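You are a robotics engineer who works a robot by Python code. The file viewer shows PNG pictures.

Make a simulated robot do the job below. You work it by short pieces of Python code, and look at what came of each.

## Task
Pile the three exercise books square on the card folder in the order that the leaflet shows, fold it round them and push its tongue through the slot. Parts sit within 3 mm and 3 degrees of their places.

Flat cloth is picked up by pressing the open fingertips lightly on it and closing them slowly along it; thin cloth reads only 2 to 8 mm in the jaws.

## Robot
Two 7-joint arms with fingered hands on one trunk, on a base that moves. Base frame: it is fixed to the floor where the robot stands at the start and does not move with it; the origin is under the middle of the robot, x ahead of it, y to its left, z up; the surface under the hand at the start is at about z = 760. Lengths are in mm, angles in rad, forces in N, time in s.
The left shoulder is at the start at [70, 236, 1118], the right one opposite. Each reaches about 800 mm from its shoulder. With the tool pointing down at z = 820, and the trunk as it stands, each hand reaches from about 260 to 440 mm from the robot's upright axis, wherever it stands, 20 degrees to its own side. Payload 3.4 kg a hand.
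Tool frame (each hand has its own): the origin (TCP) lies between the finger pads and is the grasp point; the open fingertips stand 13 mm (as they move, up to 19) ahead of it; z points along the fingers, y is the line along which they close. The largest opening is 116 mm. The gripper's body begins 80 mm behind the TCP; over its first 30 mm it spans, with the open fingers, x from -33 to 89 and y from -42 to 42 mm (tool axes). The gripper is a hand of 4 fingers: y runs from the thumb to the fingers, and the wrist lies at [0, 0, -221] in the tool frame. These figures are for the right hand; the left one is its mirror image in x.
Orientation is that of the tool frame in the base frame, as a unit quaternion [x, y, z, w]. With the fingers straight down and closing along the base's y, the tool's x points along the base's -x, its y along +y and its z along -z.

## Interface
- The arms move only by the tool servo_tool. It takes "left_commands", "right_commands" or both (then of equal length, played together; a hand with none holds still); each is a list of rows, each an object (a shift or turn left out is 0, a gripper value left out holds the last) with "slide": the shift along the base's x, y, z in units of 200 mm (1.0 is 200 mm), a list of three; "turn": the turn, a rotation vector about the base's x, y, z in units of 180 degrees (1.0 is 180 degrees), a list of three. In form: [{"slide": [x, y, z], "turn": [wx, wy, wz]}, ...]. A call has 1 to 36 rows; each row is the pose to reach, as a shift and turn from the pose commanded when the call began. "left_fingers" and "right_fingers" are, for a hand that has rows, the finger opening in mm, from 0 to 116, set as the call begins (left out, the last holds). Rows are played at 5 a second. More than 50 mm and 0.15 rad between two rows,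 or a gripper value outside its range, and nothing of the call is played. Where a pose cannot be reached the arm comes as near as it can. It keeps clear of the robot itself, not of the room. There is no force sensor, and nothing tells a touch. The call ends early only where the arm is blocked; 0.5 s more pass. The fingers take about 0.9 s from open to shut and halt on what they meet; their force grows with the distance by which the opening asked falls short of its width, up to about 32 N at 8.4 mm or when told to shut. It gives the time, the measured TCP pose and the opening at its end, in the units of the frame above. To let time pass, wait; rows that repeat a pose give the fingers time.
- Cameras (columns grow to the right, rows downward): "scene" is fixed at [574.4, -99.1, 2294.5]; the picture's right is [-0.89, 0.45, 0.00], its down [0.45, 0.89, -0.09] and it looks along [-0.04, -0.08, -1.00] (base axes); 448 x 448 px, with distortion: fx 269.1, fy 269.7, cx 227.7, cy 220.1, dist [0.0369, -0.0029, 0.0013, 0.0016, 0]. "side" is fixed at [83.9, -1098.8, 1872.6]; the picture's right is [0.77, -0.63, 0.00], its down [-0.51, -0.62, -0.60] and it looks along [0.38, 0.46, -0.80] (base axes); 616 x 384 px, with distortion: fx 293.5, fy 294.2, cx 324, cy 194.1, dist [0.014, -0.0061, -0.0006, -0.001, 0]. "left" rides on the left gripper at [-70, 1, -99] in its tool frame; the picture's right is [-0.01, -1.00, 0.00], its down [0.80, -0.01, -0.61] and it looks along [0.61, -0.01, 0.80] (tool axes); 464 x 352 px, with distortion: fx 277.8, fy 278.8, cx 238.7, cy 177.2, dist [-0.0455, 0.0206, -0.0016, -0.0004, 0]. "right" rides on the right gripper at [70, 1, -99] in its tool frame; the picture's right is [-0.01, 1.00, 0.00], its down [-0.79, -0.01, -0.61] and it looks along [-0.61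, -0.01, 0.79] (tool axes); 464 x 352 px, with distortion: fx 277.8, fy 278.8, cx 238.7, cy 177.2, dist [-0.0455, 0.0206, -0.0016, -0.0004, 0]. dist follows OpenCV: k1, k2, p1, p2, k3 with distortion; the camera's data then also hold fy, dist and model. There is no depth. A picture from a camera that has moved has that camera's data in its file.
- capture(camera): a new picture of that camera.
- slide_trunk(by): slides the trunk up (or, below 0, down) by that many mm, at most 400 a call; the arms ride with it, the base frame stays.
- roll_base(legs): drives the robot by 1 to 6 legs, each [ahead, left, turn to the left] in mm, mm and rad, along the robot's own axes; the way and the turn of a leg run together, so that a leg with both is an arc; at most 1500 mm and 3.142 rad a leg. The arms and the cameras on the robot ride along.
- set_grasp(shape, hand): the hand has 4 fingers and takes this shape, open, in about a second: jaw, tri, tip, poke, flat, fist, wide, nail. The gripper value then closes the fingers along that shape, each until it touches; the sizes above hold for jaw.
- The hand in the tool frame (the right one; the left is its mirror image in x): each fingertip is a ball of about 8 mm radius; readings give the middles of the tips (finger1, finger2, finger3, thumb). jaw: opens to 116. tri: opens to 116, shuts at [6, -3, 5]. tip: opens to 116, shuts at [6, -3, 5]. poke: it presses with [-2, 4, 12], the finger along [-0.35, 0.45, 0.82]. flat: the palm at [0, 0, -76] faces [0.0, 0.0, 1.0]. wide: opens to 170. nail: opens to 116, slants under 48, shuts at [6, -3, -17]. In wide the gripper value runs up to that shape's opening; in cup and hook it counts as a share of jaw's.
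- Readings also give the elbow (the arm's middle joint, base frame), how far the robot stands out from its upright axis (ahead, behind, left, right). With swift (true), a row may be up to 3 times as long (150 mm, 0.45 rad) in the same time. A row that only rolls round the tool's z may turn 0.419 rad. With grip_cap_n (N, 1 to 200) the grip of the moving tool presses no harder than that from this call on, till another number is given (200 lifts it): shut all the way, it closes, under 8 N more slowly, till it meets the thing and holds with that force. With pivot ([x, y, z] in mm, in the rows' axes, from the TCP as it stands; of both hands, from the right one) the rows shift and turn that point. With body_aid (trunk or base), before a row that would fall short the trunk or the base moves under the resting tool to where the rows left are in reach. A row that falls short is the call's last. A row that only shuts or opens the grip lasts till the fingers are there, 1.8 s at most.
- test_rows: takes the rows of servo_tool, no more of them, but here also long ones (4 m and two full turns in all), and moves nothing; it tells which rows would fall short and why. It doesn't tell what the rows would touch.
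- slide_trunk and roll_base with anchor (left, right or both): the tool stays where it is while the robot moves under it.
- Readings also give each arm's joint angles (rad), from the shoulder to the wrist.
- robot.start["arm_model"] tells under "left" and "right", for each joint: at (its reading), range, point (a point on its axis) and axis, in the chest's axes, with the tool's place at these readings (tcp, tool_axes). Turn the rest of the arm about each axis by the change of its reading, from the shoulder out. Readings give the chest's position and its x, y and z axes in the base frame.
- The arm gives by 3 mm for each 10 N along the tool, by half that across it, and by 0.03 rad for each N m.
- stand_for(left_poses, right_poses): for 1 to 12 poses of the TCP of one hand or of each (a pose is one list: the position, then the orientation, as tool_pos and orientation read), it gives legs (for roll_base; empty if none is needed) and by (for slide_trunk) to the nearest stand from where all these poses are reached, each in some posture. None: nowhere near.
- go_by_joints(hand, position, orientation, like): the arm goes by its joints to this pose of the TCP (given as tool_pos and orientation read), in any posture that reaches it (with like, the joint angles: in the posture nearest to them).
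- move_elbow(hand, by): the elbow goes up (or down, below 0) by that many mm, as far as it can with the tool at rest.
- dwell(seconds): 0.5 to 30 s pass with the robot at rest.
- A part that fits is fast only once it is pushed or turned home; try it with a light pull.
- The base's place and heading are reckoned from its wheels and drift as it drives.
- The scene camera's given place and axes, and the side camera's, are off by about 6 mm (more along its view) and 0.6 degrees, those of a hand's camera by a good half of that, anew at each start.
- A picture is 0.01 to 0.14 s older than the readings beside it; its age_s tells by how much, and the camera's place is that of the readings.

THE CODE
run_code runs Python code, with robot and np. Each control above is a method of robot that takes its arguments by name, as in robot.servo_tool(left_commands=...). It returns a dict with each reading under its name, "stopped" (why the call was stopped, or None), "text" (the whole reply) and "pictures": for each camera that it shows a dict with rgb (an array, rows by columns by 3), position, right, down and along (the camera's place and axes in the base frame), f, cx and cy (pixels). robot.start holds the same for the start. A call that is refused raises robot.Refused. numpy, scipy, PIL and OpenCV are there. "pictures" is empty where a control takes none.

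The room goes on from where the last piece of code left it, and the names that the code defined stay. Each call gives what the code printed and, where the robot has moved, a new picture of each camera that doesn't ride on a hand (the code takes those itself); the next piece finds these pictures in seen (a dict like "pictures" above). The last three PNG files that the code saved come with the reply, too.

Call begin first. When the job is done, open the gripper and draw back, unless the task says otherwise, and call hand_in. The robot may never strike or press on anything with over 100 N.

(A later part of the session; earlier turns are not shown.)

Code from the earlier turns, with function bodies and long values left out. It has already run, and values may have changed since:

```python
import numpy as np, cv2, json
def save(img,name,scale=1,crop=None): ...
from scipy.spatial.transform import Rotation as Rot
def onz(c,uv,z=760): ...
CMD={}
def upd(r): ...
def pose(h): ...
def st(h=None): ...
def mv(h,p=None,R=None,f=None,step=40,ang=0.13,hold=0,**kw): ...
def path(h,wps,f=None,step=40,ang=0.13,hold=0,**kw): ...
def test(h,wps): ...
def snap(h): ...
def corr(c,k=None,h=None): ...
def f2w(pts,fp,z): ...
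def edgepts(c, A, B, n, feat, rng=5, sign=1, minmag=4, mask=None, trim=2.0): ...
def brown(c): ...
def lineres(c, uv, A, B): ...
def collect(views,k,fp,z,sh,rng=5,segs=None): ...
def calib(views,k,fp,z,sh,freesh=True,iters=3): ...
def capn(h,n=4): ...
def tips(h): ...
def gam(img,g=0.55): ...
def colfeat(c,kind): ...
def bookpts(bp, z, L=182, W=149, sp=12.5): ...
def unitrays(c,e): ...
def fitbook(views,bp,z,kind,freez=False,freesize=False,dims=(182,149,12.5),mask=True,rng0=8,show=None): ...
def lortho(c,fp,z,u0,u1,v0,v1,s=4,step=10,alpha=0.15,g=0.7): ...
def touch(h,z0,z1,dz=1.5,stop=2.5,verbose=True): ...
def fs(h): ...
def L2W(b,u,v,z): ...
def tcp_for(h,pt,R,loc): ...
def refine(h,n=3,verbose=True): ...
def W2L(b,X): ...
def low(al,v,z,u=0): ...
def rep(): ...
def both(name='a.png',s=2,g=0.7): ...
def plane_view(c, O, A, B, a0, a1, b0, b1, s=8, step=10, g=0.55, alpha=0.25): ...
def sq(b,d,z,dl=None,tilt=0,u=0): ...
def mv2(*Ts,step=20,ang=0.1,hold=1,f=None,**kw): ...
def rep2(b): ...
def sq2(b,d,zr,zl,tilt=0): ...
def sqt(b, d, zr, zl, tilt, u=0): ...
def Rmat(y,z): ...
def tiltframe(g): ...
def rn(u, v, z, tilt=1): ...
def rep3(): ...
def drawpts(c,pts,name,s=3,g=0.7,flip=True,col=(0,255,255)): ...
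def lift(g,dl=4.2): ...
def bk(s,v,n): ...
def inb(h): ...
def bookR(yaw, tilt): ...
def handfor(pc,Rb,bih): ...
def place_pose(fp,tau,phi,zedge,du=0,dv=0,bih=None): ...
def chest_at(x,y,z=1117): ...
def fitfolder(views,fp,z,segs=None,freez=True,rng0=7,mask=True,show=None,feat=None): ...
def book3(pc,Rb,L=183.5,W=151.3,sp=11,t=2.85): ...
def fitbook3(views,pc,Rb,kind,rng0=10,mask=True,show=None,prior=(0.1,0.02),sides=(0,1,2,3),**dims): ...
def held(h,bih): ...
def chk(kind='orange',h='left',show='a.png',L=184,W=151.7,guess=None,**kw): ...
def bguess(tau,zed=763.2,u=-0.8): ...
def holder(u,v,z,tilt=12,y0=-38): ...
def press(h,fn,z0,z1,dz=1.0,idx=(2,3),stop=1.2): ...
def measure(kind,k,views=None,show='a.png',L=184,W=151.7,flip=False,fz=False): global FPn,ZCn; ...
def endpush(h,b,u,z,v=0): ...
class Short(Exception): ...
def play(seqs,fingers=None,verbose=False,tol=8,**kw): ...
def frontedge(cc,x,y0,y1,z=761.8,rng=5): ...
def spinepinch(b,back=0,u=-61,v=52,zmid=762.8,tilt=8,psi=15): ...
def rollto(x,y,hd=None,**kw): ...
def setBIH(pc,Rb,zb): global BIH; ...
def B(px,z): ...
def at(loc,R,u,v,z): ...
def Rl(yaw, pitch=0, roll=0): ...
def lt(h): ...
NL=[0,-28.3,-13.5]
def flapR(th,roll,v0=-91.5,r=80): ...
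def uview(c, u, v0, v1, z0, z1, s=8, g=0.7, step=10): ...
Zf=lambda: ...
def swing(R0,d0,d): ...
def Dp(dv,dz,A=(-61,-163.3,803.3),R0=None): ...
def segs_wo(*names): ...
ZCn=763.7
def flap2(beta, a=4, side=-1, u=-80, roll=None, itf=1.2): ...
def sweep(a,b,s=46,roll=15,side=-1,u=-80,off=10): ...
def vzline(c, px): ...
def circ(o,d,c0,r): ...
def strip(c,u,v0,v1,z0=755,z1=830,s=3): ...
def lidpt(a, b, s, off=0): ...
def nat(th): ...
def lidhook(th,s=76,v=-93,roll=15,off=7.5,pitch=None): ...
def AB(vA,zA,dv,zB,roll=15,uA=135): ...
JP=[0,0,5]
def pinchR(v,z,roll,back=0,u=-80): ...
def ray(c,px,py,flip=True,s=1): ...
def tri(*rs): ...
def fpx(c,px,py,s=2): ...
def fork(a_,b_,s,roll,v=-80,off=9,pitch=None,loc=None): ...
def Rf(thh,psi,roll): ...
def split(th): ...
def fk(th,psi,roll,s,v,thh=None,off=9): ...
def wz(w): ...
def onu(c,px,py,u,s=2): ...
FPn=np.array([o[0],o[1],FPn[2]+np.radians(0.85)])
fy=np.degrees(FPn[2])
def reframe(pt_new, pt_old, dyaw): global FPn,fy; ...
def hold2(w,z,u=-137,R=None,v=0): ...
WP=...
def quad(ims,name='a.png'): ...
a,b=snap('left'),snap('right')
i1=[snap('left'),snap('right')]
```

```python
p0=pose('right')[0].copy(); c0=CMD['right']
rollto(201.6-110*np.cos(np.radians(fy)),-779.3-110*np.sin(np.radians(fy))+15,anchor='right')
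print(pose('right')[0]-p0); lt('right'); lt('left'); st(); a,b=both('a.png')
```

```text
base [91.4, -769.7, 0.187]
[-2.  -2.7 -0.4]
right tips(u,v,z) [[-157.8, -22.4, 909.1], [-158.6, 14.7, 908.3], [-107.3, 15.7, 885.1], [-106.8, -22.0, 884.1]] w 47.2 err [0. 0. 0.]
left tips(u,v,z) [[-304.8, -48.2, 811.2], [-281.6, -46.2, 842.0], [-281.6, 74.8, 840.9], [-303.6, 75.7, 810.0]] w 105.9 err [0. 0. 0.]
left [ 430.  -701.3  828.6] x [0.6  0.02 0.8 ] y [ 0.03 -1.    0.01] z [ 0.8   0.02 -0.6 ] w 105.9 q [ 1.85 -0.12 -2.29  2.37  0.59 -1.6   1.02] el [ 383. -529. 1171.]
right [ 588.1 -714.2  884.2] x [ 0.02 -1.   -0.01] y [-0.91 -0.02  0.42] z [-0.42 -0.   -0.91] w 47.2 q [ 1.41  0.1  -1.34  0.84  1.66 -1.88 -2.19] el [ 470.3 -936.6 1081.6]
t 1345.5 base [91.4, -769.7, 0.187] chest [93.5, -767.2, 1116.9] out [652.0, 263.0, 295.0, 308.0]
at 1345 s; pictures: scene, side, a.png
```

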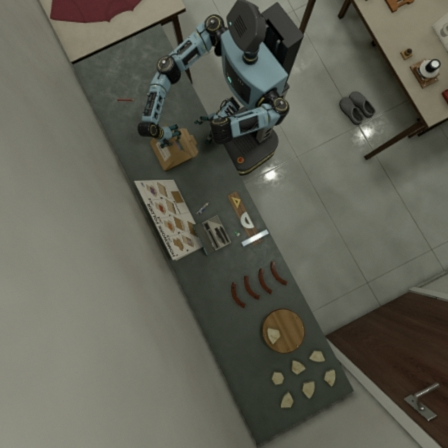

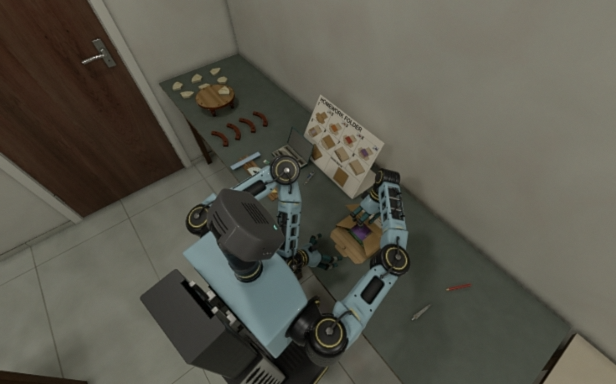

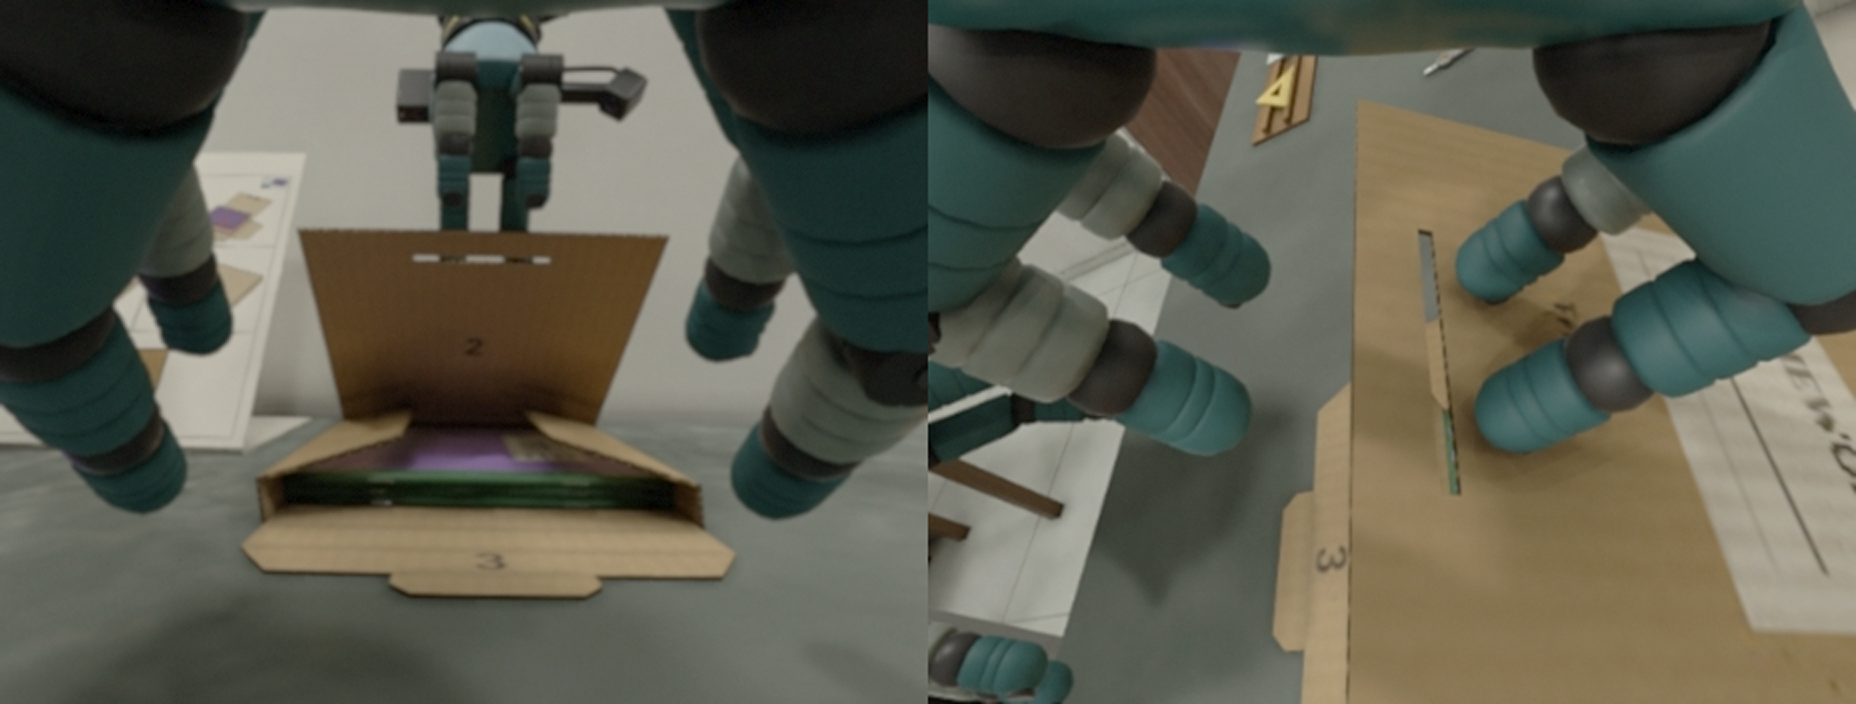

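```python
FS=[6,7,8,9,10,11,12,13,14,15,16]
fp,z=fitfolder([a],FPn,ZCn,segs=FS,rng0=9,freez=False,show='b.png'); print(fp[:2]-FPn[:2],np.degrees(fp[2])-fy)
fp2,z=fitfolder([a],FPn,ZCn,segs=FS,rng0=9,freez=True); print(fp2[:2]-FPn[:2],np.degrees(fp2[2])-fy)
print('lid end',onu(a,300,230,-135),onu(a,668,237,-135))
WQ=[fk(150,90,90,143,-3,70),fk(160,90,90,142,-3,76),fk(170,90,90,141,-3,80),fk(180,90,90,140,-3,82)]
r=test('right',WQ)
```

```text
folder [ 726.3 -706.3] yaw 1.86 z 763.7 n 51 med 0.13
[-0.12 -0.18] 0.04702733396384473
folder [ 726.16 -706.27] yaw 1.87 z 763.77 n 51 med 0.11
[-0.26 -0.15] 0.05507705815548758
lid end [-135.   91.  897.] [-135.   -92.8  896.2]
every row is in reach
right fingertips at the last pose, as now bent (base frame): [[531.0, -733.0, 804.0], [529.0, -695.0, 803.0], [585.0, -693.0, 796.0], [587.0, -730.0, 796.0]]
at 1345 s; pictures: scene, side, b.png
```

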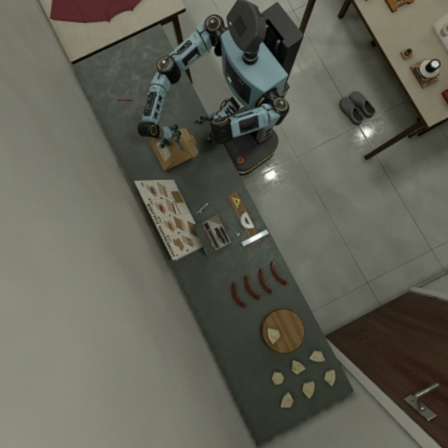

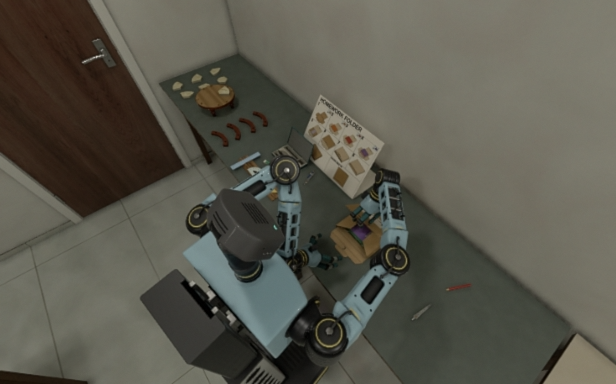

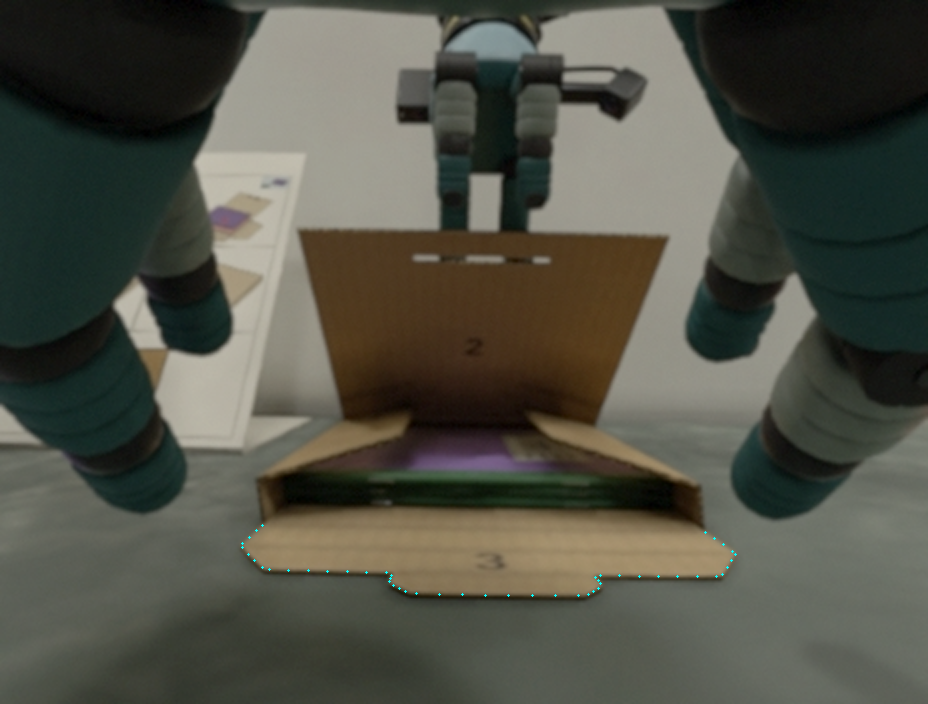

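```python
path('right',WQ[:1],step=4,ang=0.04,hold=1); lt('right'); i1=[snap('left'),snap('right')]
path('right',WQ[1:2],step=4,ang=0.04,hold=1); lt('right'); quad(i1+[snap('left'),snap('right')])
```

```text
right tips(u,v,z) [[-170.5, -19.2, 887.2], [-171.6, 17.9, 886.0], [-118.5, 19.4, 867.3], [-118.5, -19.3, 867.8]] w 47.3 err [1.2 2.6 2.1]
right tips(u,v,z) [[-184.4, -20.1, 858.4], [-185.5, 17.0, 857.0], [-130.7, 18.4, 844.0], [-128.6, -20.1, 844.2]] w 47.4 err [0.1 1.6 1.1]
at 1349 s; pictures: scene, side, a.png
```

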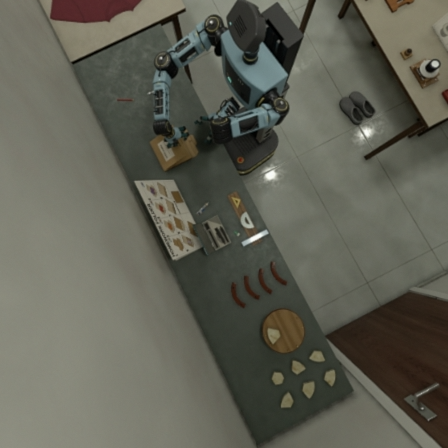

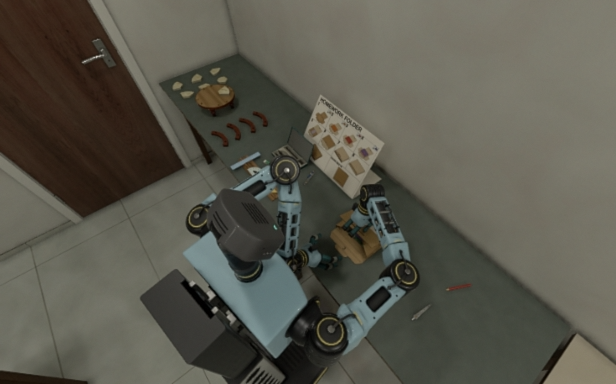

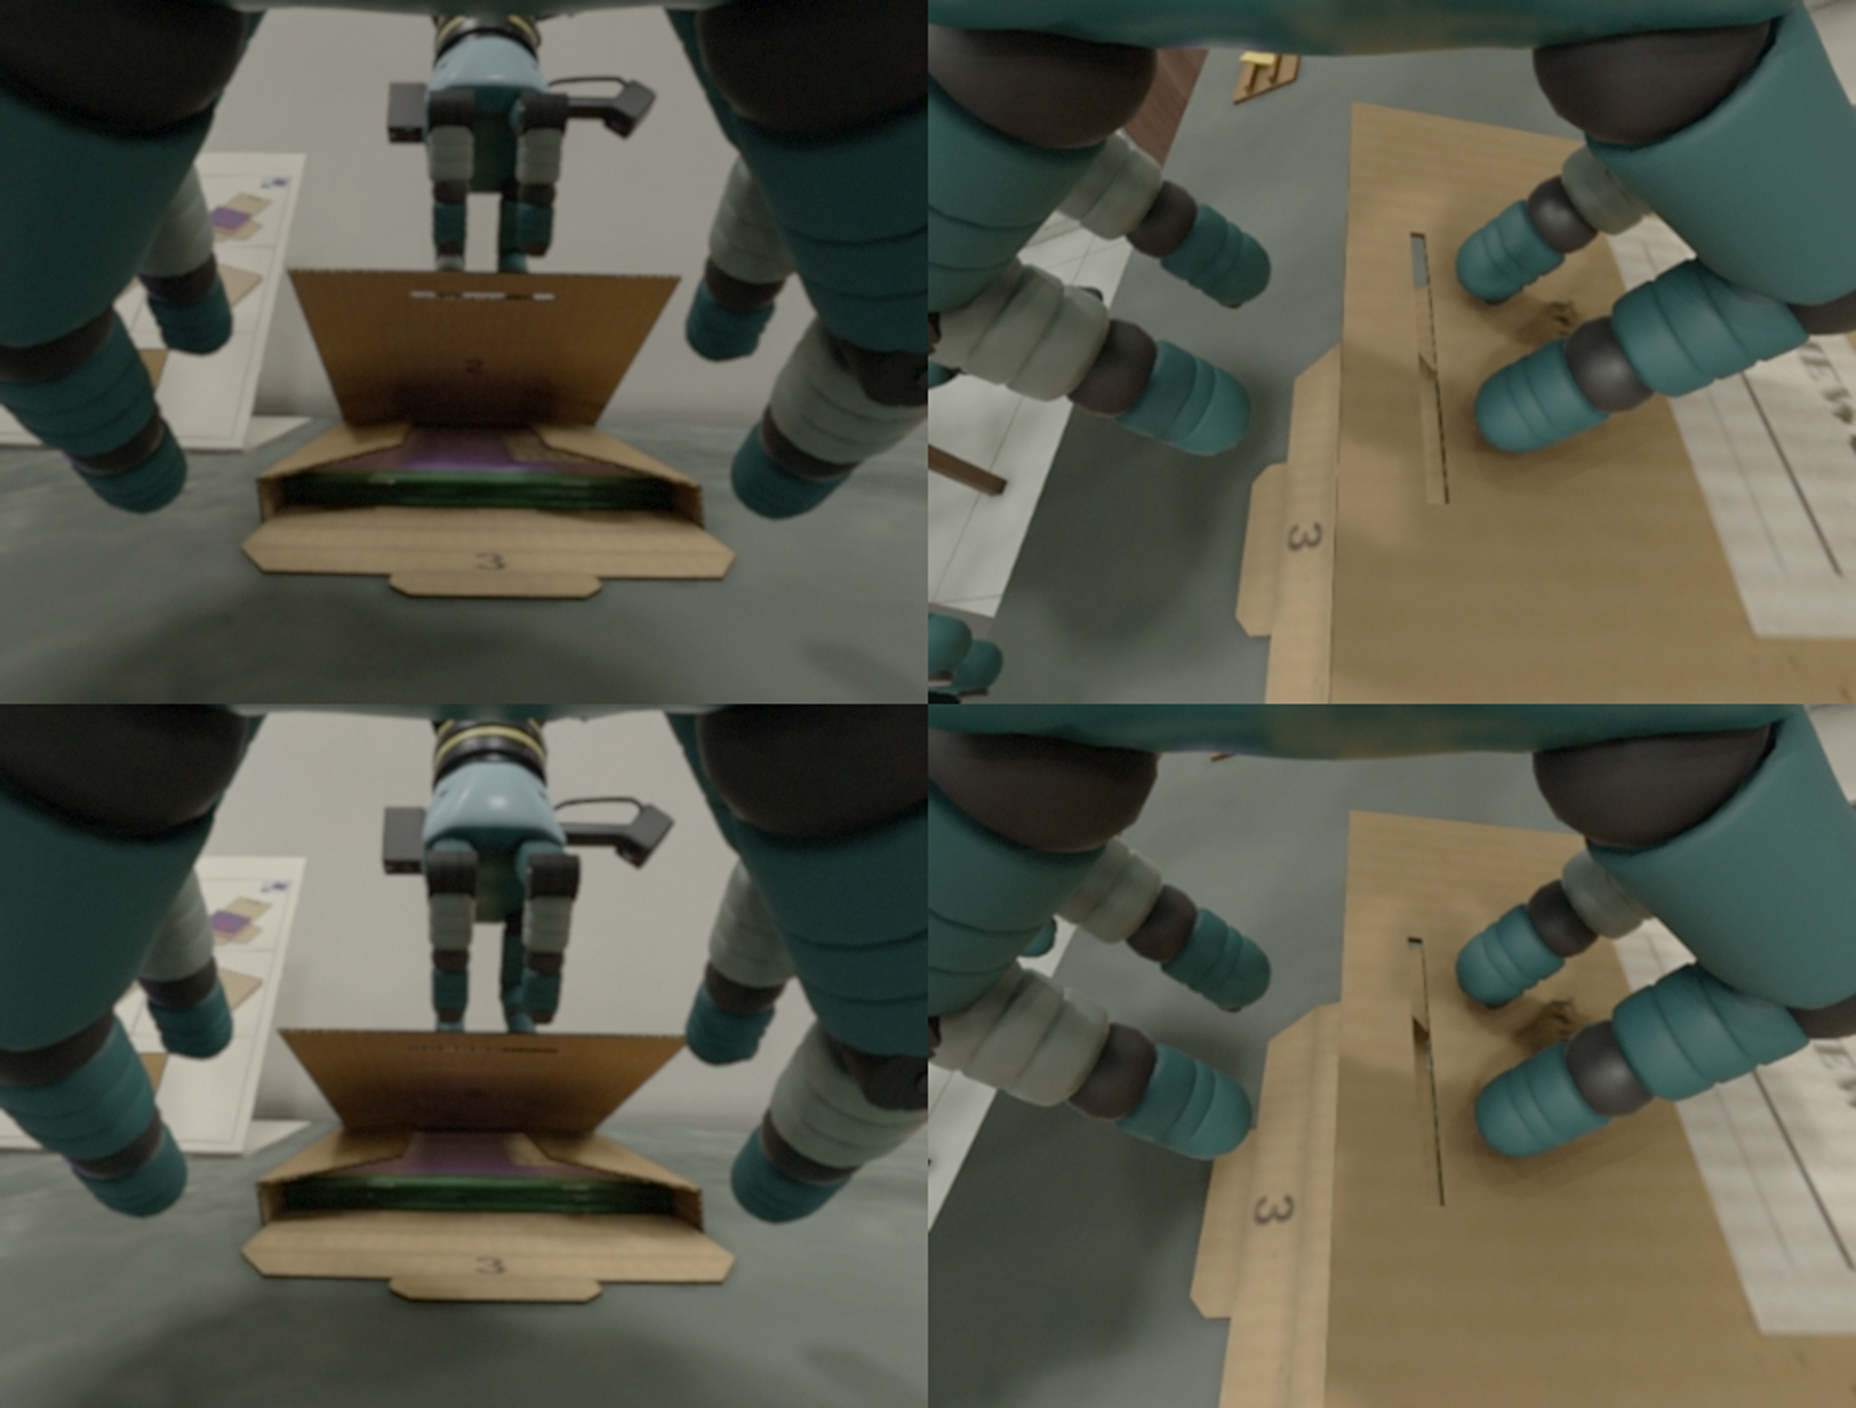

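```python
path('right',WQ[2:3],step=4,ang=0.04,hold=1); lt('right')
path('right',[fk(179,90,90,141,-3,82)],step=3,ang=0.04,hold=2); lt('right')
a,b=both('a.png'); 
save(np.vstack([uview(a,-175,-110,110,755,815,8)]),'b.png',1)
save(lortho(corr(b),FPn,788,-250,-90,-110,110,6),'c.png',1)
```

```text
right tips(u,v,z) [[-191.9, -20.5, 831.4], [-192.9, 16.6, 830.2], [-137.3, 18.1, 821.2], [-137.4, -20.9, 821.9]] w 46.9 err [0.5 1.3 1.8]
right tips(u,v,z) [[-195.6, -21.2, 806.8], [-196.7, 15.9, 805.5], [-139.9, 16.4, 799.0], [-140.7, -20.8, 798.9]] w 47.5 err [0.6 0.7 1.1]
at 1354 s; pictures: scene, side, a.png, b.png, c.png
```

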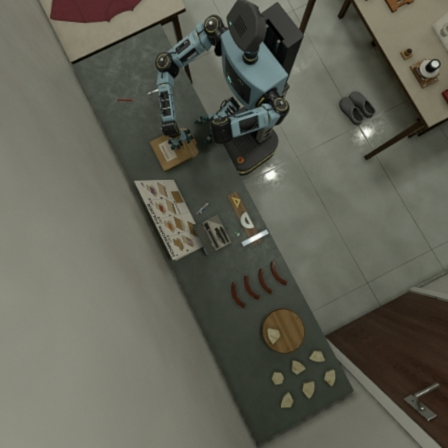

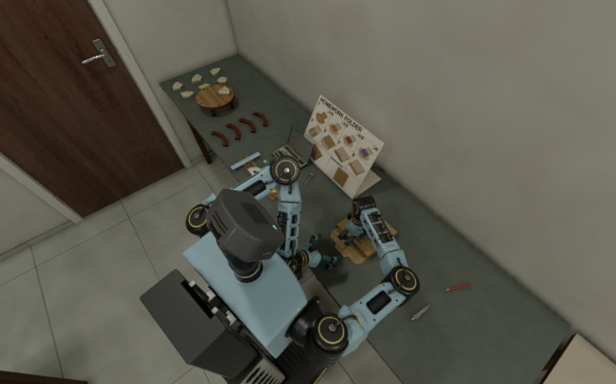

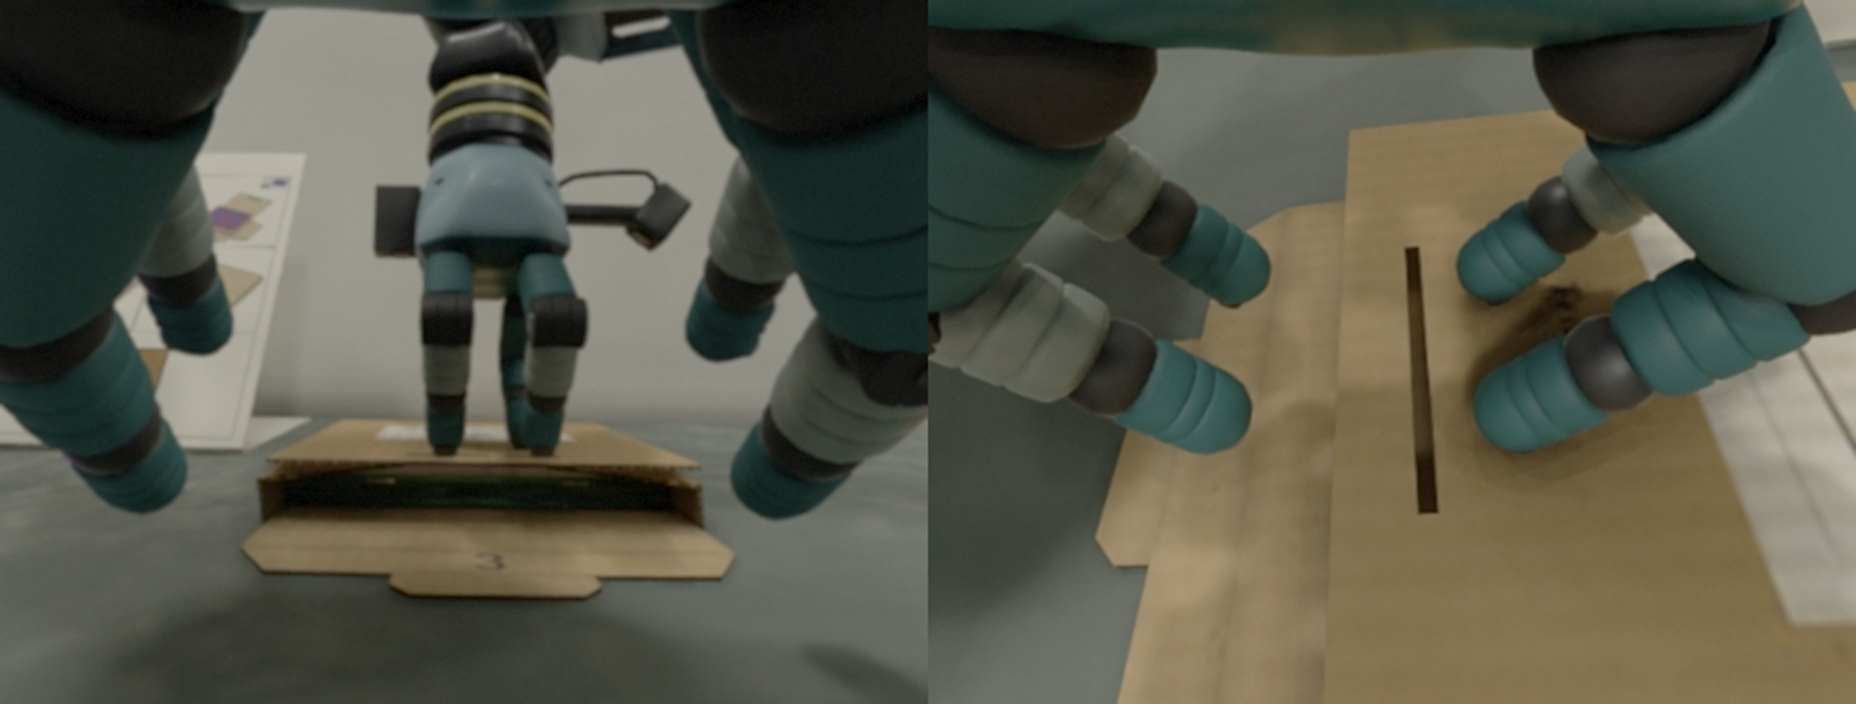

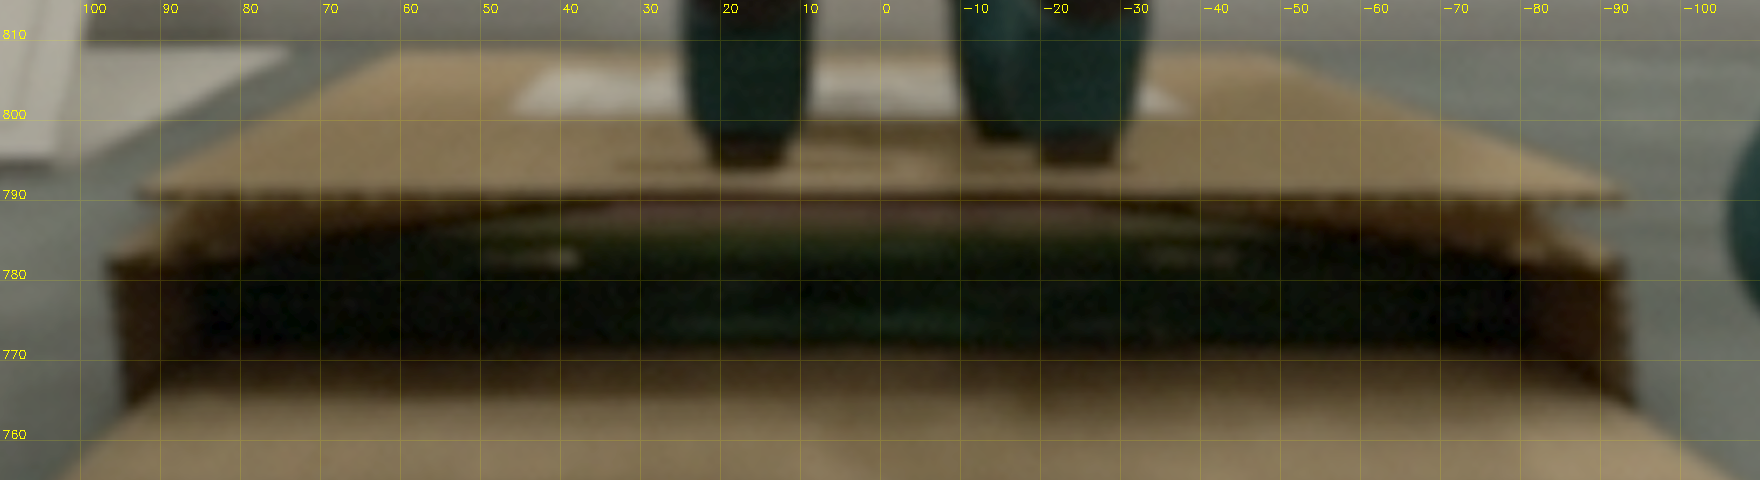

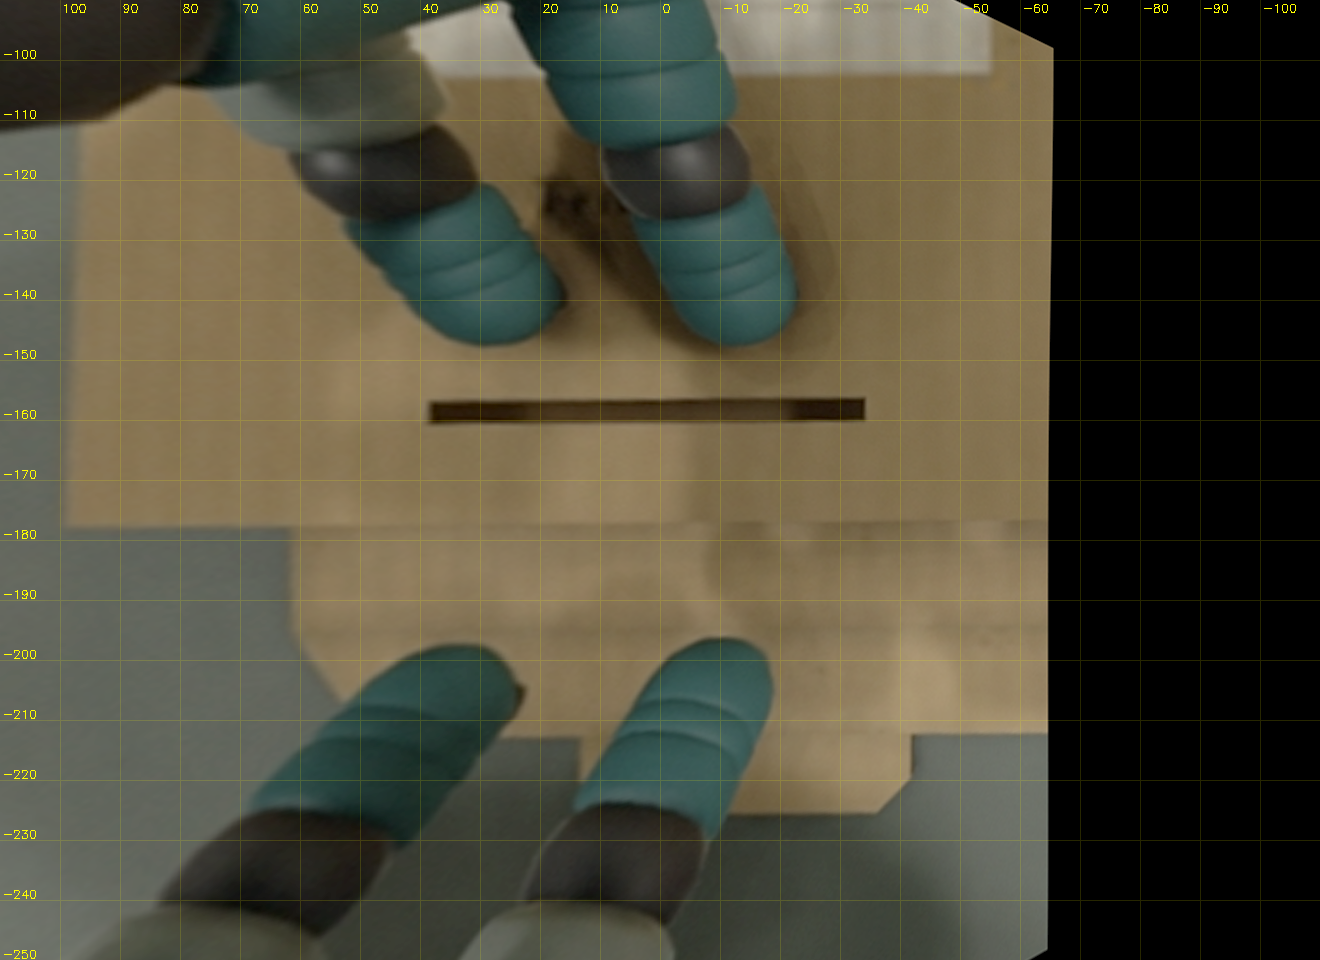

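```python
R82=Rf(82,90,90)
mv('right',*at(NL,R82,-140,-3,791),step=2,hold=3); lt('right')
a=snap('left'); save(uview(a,-175,-110,110,755,815,8),'b.png',1)
def RHold(roll=33,d=0): return Rot.from_euler('z',d,degrees=True)*Rl(90,0,roll)
CT=[19,0,5]
r=test('right',[at(NL,R82,-140,-3,801),at(NL,Rl(90,0,0),-60,-35,800),at(JP,Rl(90,0,0),-88,-35,803),at(CT,RHold(),-85,-68,800),at(CT,RHold(),-85,-68,789),at(CT,RHold(),-85,-103,789)])
```

```text
right tips(u,v,z) [[-195.1, -19.6, 801.1], [-196.1, 17.5, 799.8], [-140.2, 19.1, 793.3], [-140.2, -19.2, 793.2]] w 46.6 err [0.3 2.3 1.3]
every row is in reach
right fingertips at the last pose, as now bent (base frame): [[617.0, -822.0, 806.0], [615.0, -789.0, 826.0], [672.0, -788.0, 827.0], [673.0, -819.0, 807.0]]
at 1355 s; pictures: scene, side, b.png
```

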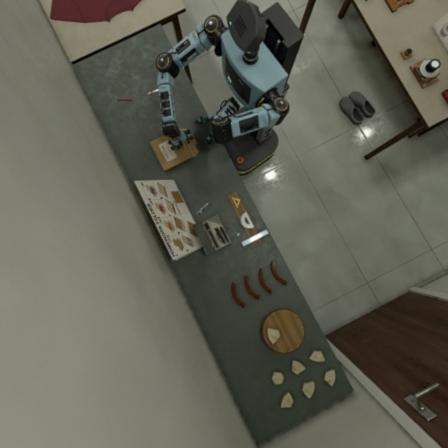

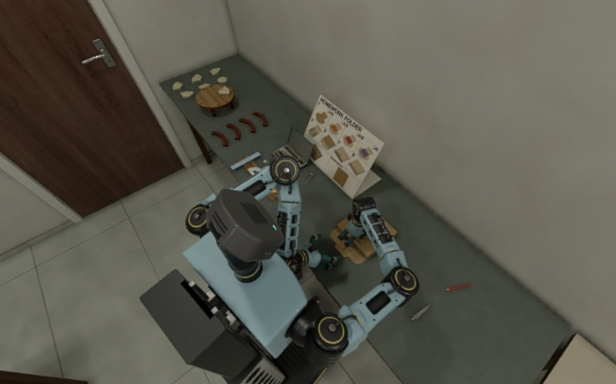

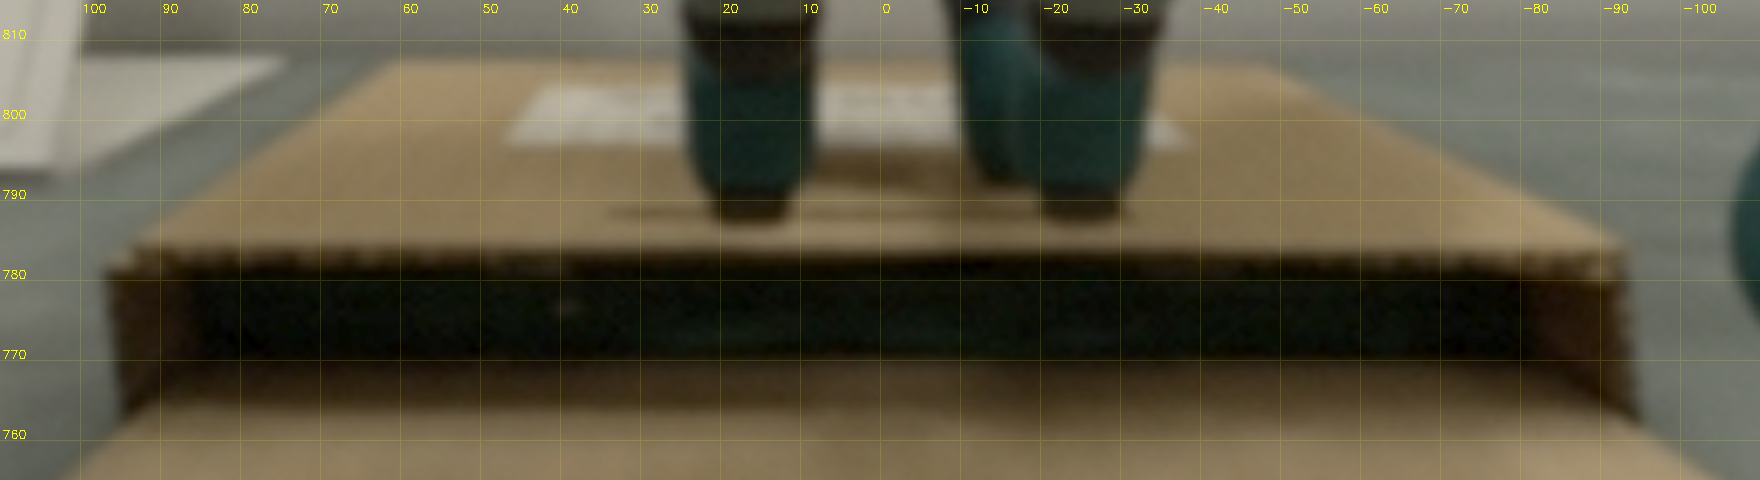

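```python
R90=Rl(90,0,0)
path('right',[at(NL,R82,-140,-3,803),at(NL,R90,-100,-20,811),at(NL,R90,-60,-35,812),at(NL,R90,-58,-35,826)],step=5,ang=0.04,hold=1); lt('right')
upd(robot.set_grasp(shape='jaw',hand='right')); lt('right')
i1=[snap('left'),snap('right')]
mv('right',f=40,hold=4,grip_cap_n=2); lt('right')
quad(i1+[snap('left'),snap('right')])
```

```text
right tips(u,v,z) [[-115.3, -53.5, 826.2], [-115.1, -15.4, 826.7], [-58.5, -14.4, 826.8], [-57.0, -53.7, 825.8]] w 47.1 err [0.1 0.8 0. ]
right tips(u,v,z) [[-151.1, -53.3, 808.2], [-151.4, -15.5, 807.5], [-21.3, -15.4, 808.1], [-21.2, -51.2, 808.6]] w 114.5 err [-0.1  1.   0.1]
right tips(u,v,z) [[-116.1, -54.5, 808.3], [-121.3, -16.5, 807.9], [-58.5, -16.4, 809.1], [-57.7, -53.6, 809.1]] w 44.7 err [-0.8 -0.3  0.8]
at 1363 s; pictures: scene, side, a.png
```

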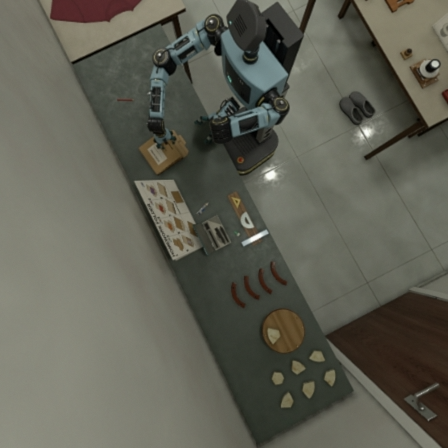

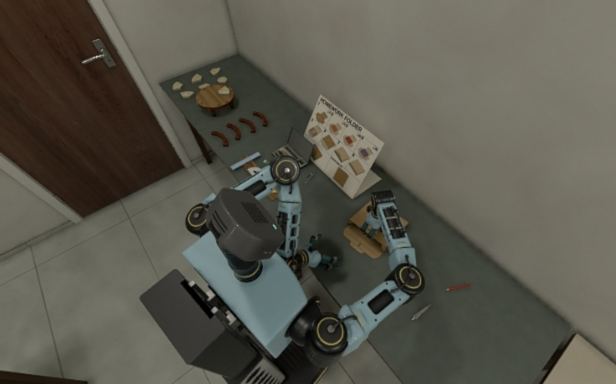

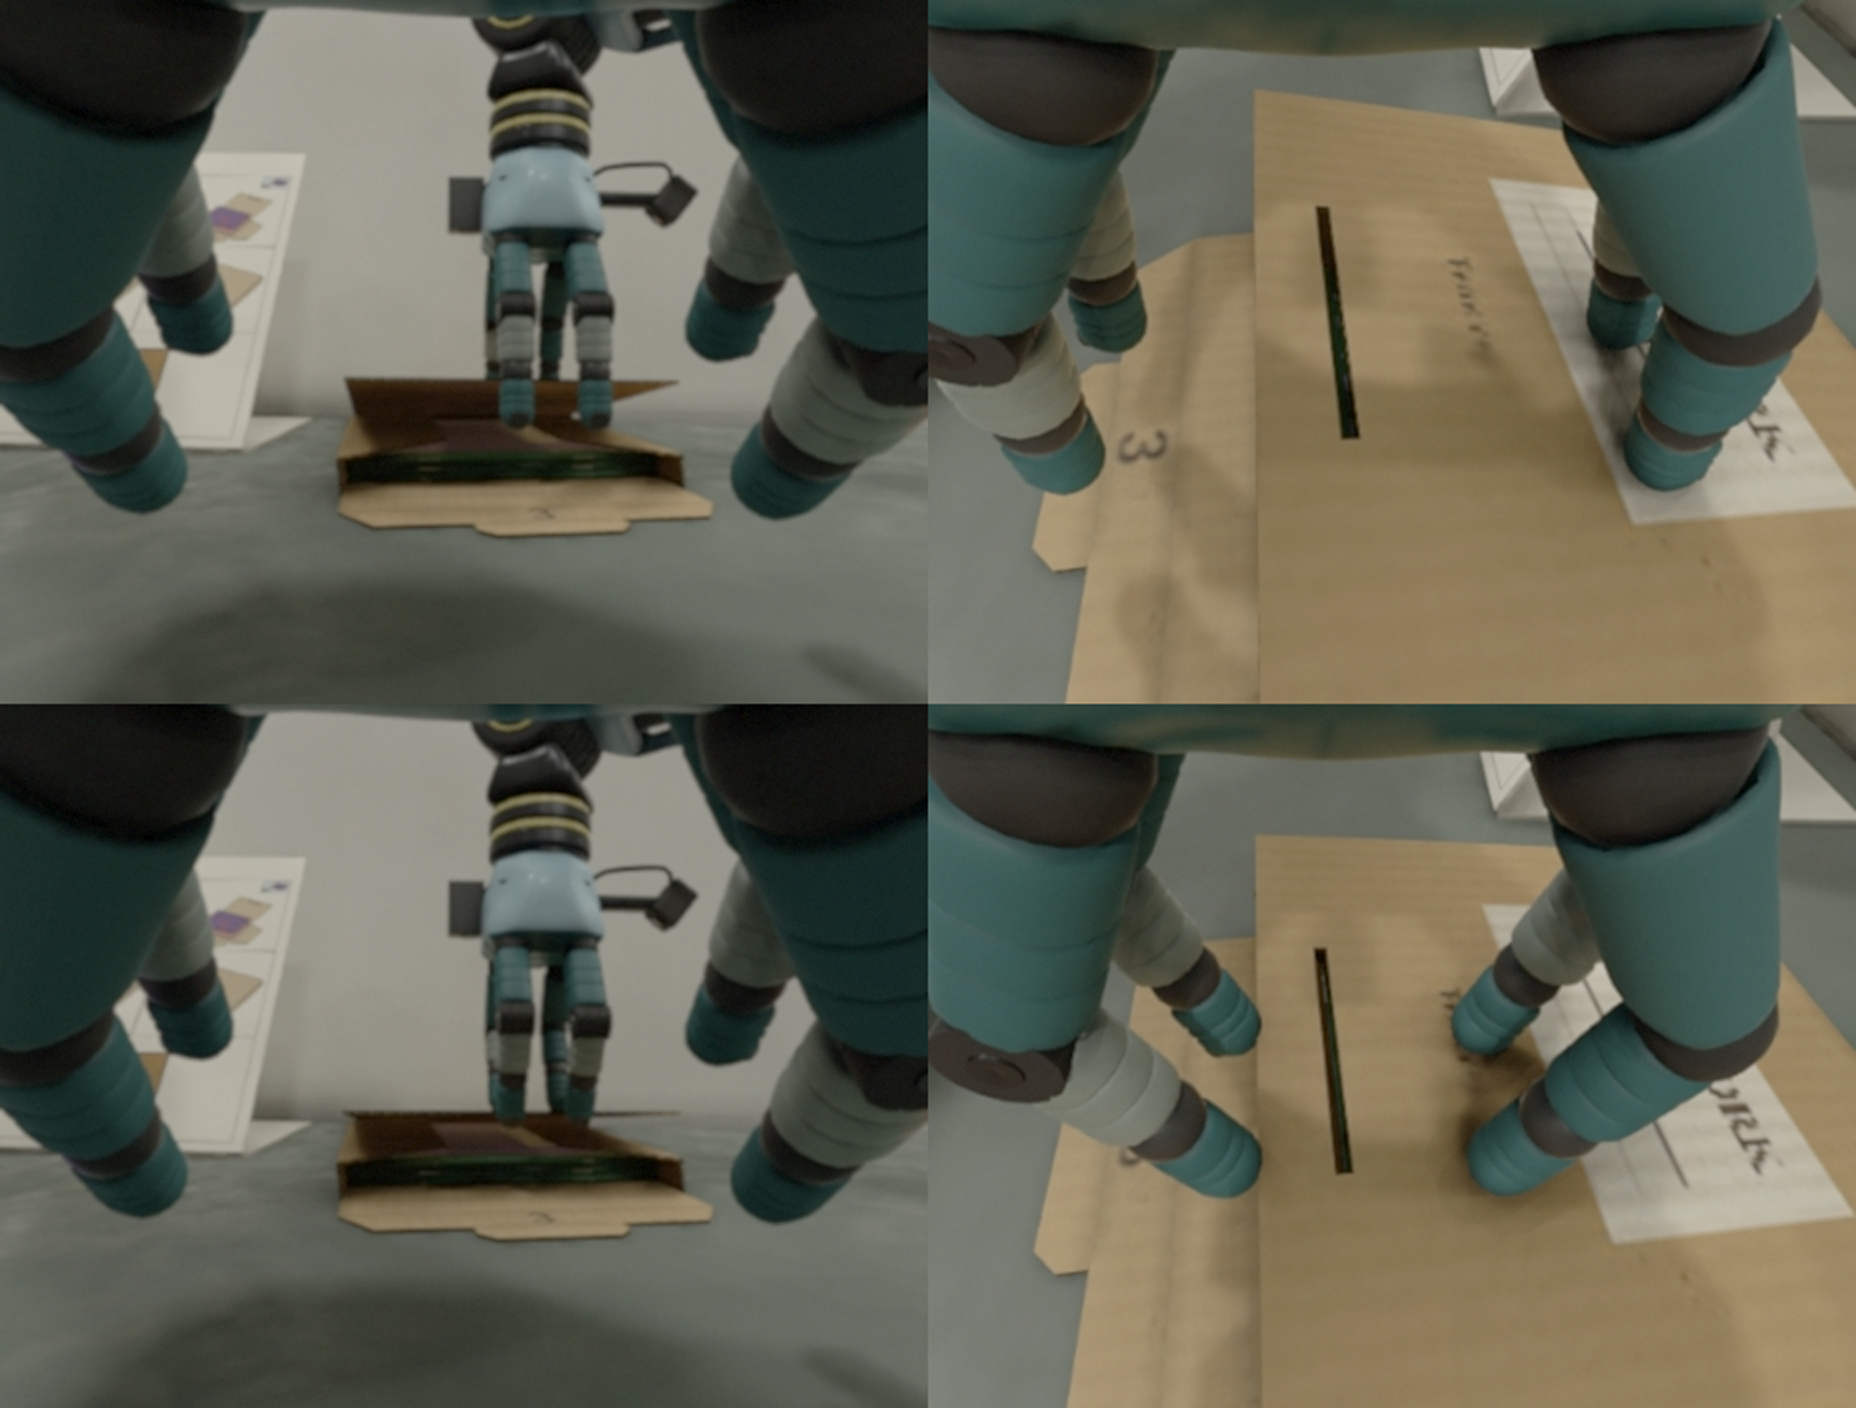

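```python
a,b=snap('left'),snap('right')
def onzl(c,px,py,z,s=2):
    cc,uv=fpx(c,px,py,s); return W2L(FPn,onz(cc,[uv],z))[0].round(1)
pl,pr=onzl(a,339,1213-704,ZCn),onzl(a,712,1212-704,ZCn); print(pl,pr)
dy=np.degrees(np.arctan2(-(pl[0]-pr[0]),pl[1]-pr[1])); print(dy)
FPold=FPn.copy()
reframe((-202.4,0),tuple((pl[:2]+pr[:2])/2),dy)
fp,z=fitfolder([a,b],FPn,ZCn,segs=FS,rng0=8,freez=False,show='b.png'); print(fp[:2]-FPn[:2],np.degrees(fp[2])-fy)
FPn=fp; fy=np.degrees(fp[2]); lt('right')
print('centre',f2w([(-88,0)],FPn,0),'before',f2w([(-88,0)],FPold,0))
```

```text
[-156.7   65.4  763.7] [-148.  -111.5  763.7]
2.8155566842112245
FPn [ 776.61 -717.64] 4.632440188920956
folder [ 781.34 -703.28] yaw 9.63 z 763.69 n 77 med 0.55
[ 4.72 14.36] 5.001403051272513
right tips(u,v,z) [[-177.0, -31.8, 808.3], [-177.1, 6.5, 807.9], [-114.8, -1.9, 809.1], [-119.0, -38.9, 809.1]] w 44.7 err [-0.8 -0.3  0.8]
centre [[ 694.58 -718.01    0.  ]] before [[ 638.46 -708.91    0.  ]]
at 1363 s; pictures: b.png
```

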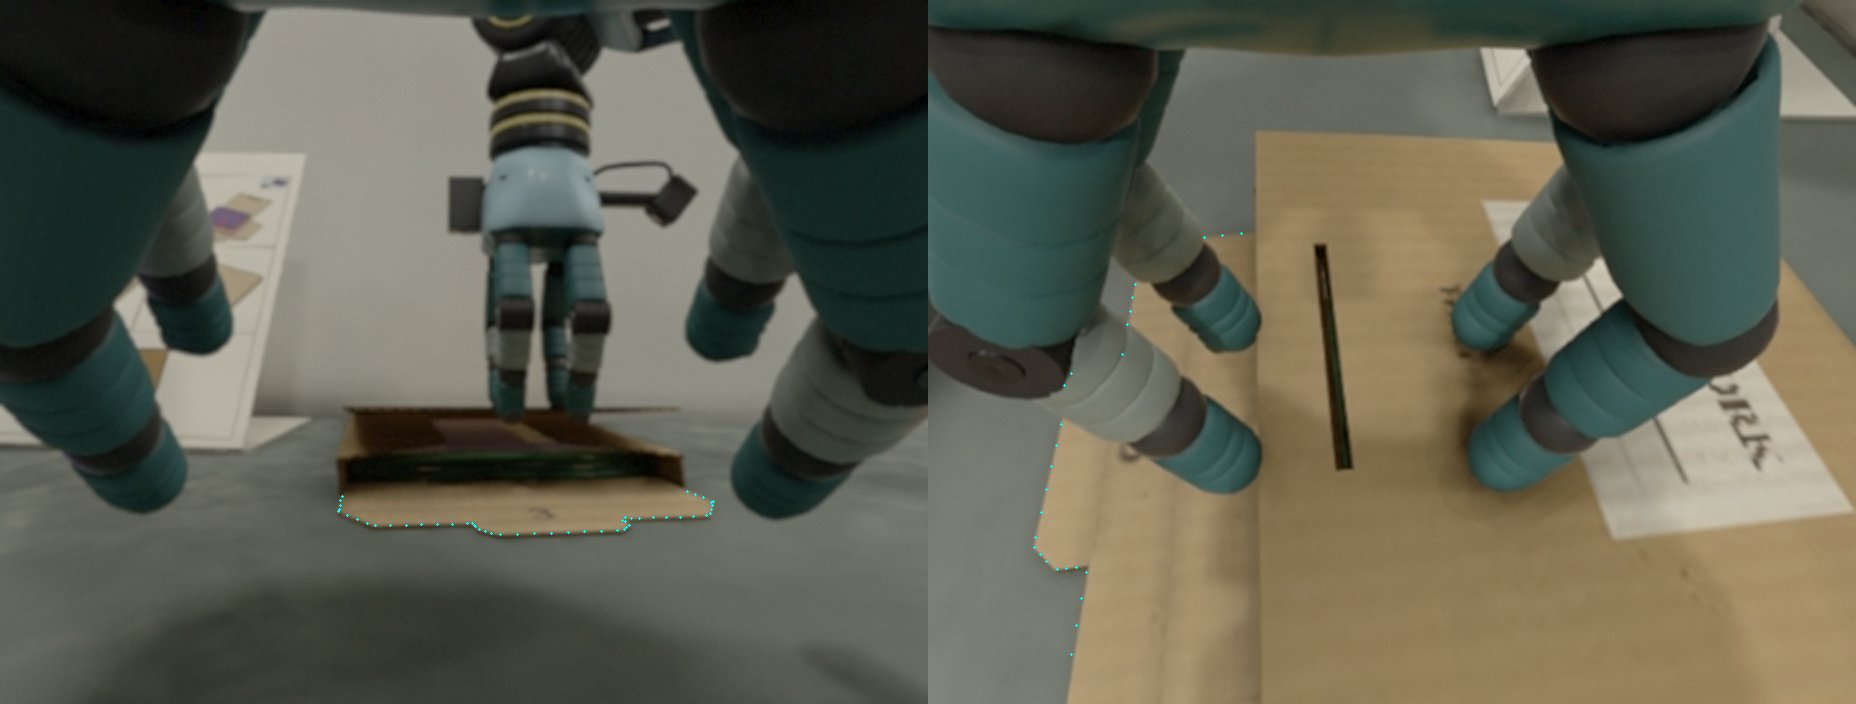

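```python
def about(h,loc,dR=None,d=(0,0,0)):
    p,R=CMD[h]; q=p+R.apply(loc); R2=R if dR is None else dR*R
    return q+np.array(d,float)-R2.apply(loc),R2
vax=Rot.from_euler('z',1.8,degrees=True).apply([0,1,0])
T=about('right',[0,-29,5],Rot.from_rotvec(vax*np.radians(12)),(0,0,-9))
print(T[1].apply([0,0,1]), T[0]+T[1].apply([0,29,5]))
mv('right',*T,step=3,ang=0.04,hold=1); lt('right')
R42=Rl(180,42,0)
wp=[hold2(106,812,-300,R42),hold2(106,790,-230,R42),hold2(106,778,-217,R42)]
test('left',wp+[hold2(106,768,-217,R42)])
path('left',wp,step=12,ang=0.06,hold=2); lt('left'); a,b=both('a.png')
```

```text
[-0.21 -0.01 -0.98] [ 613.55 -744.72  810.56]
right tips(u,v,z) [[-174.8, -29.8, 811.6], [-169.3, 8.0, 811.4], [-115.9, 0.5, 799.0], [-120.3, -37.1, 799.7]] w 39.3 err [-1.1  2.   1. ]
every row is in reach
left fingertips at the last pose, as now bent (base frame): [[576.0, -800.0, 769.0], [604.0, -795.0, 795.0], [584.0, -675.0, 795.0], [556.0, -679.0, 768.0]]
left tips(u,v,z) [[-218.8, -62.5, 780.0], [-190.1, -60.4, 805.8], [-191.2, 60.6, 805.4], [-218.7, 61.4, 779.3]] w 105.9 err [-1.5 -0.4  1.8]
at 1370 s; pictures: scene, side, a.png
```

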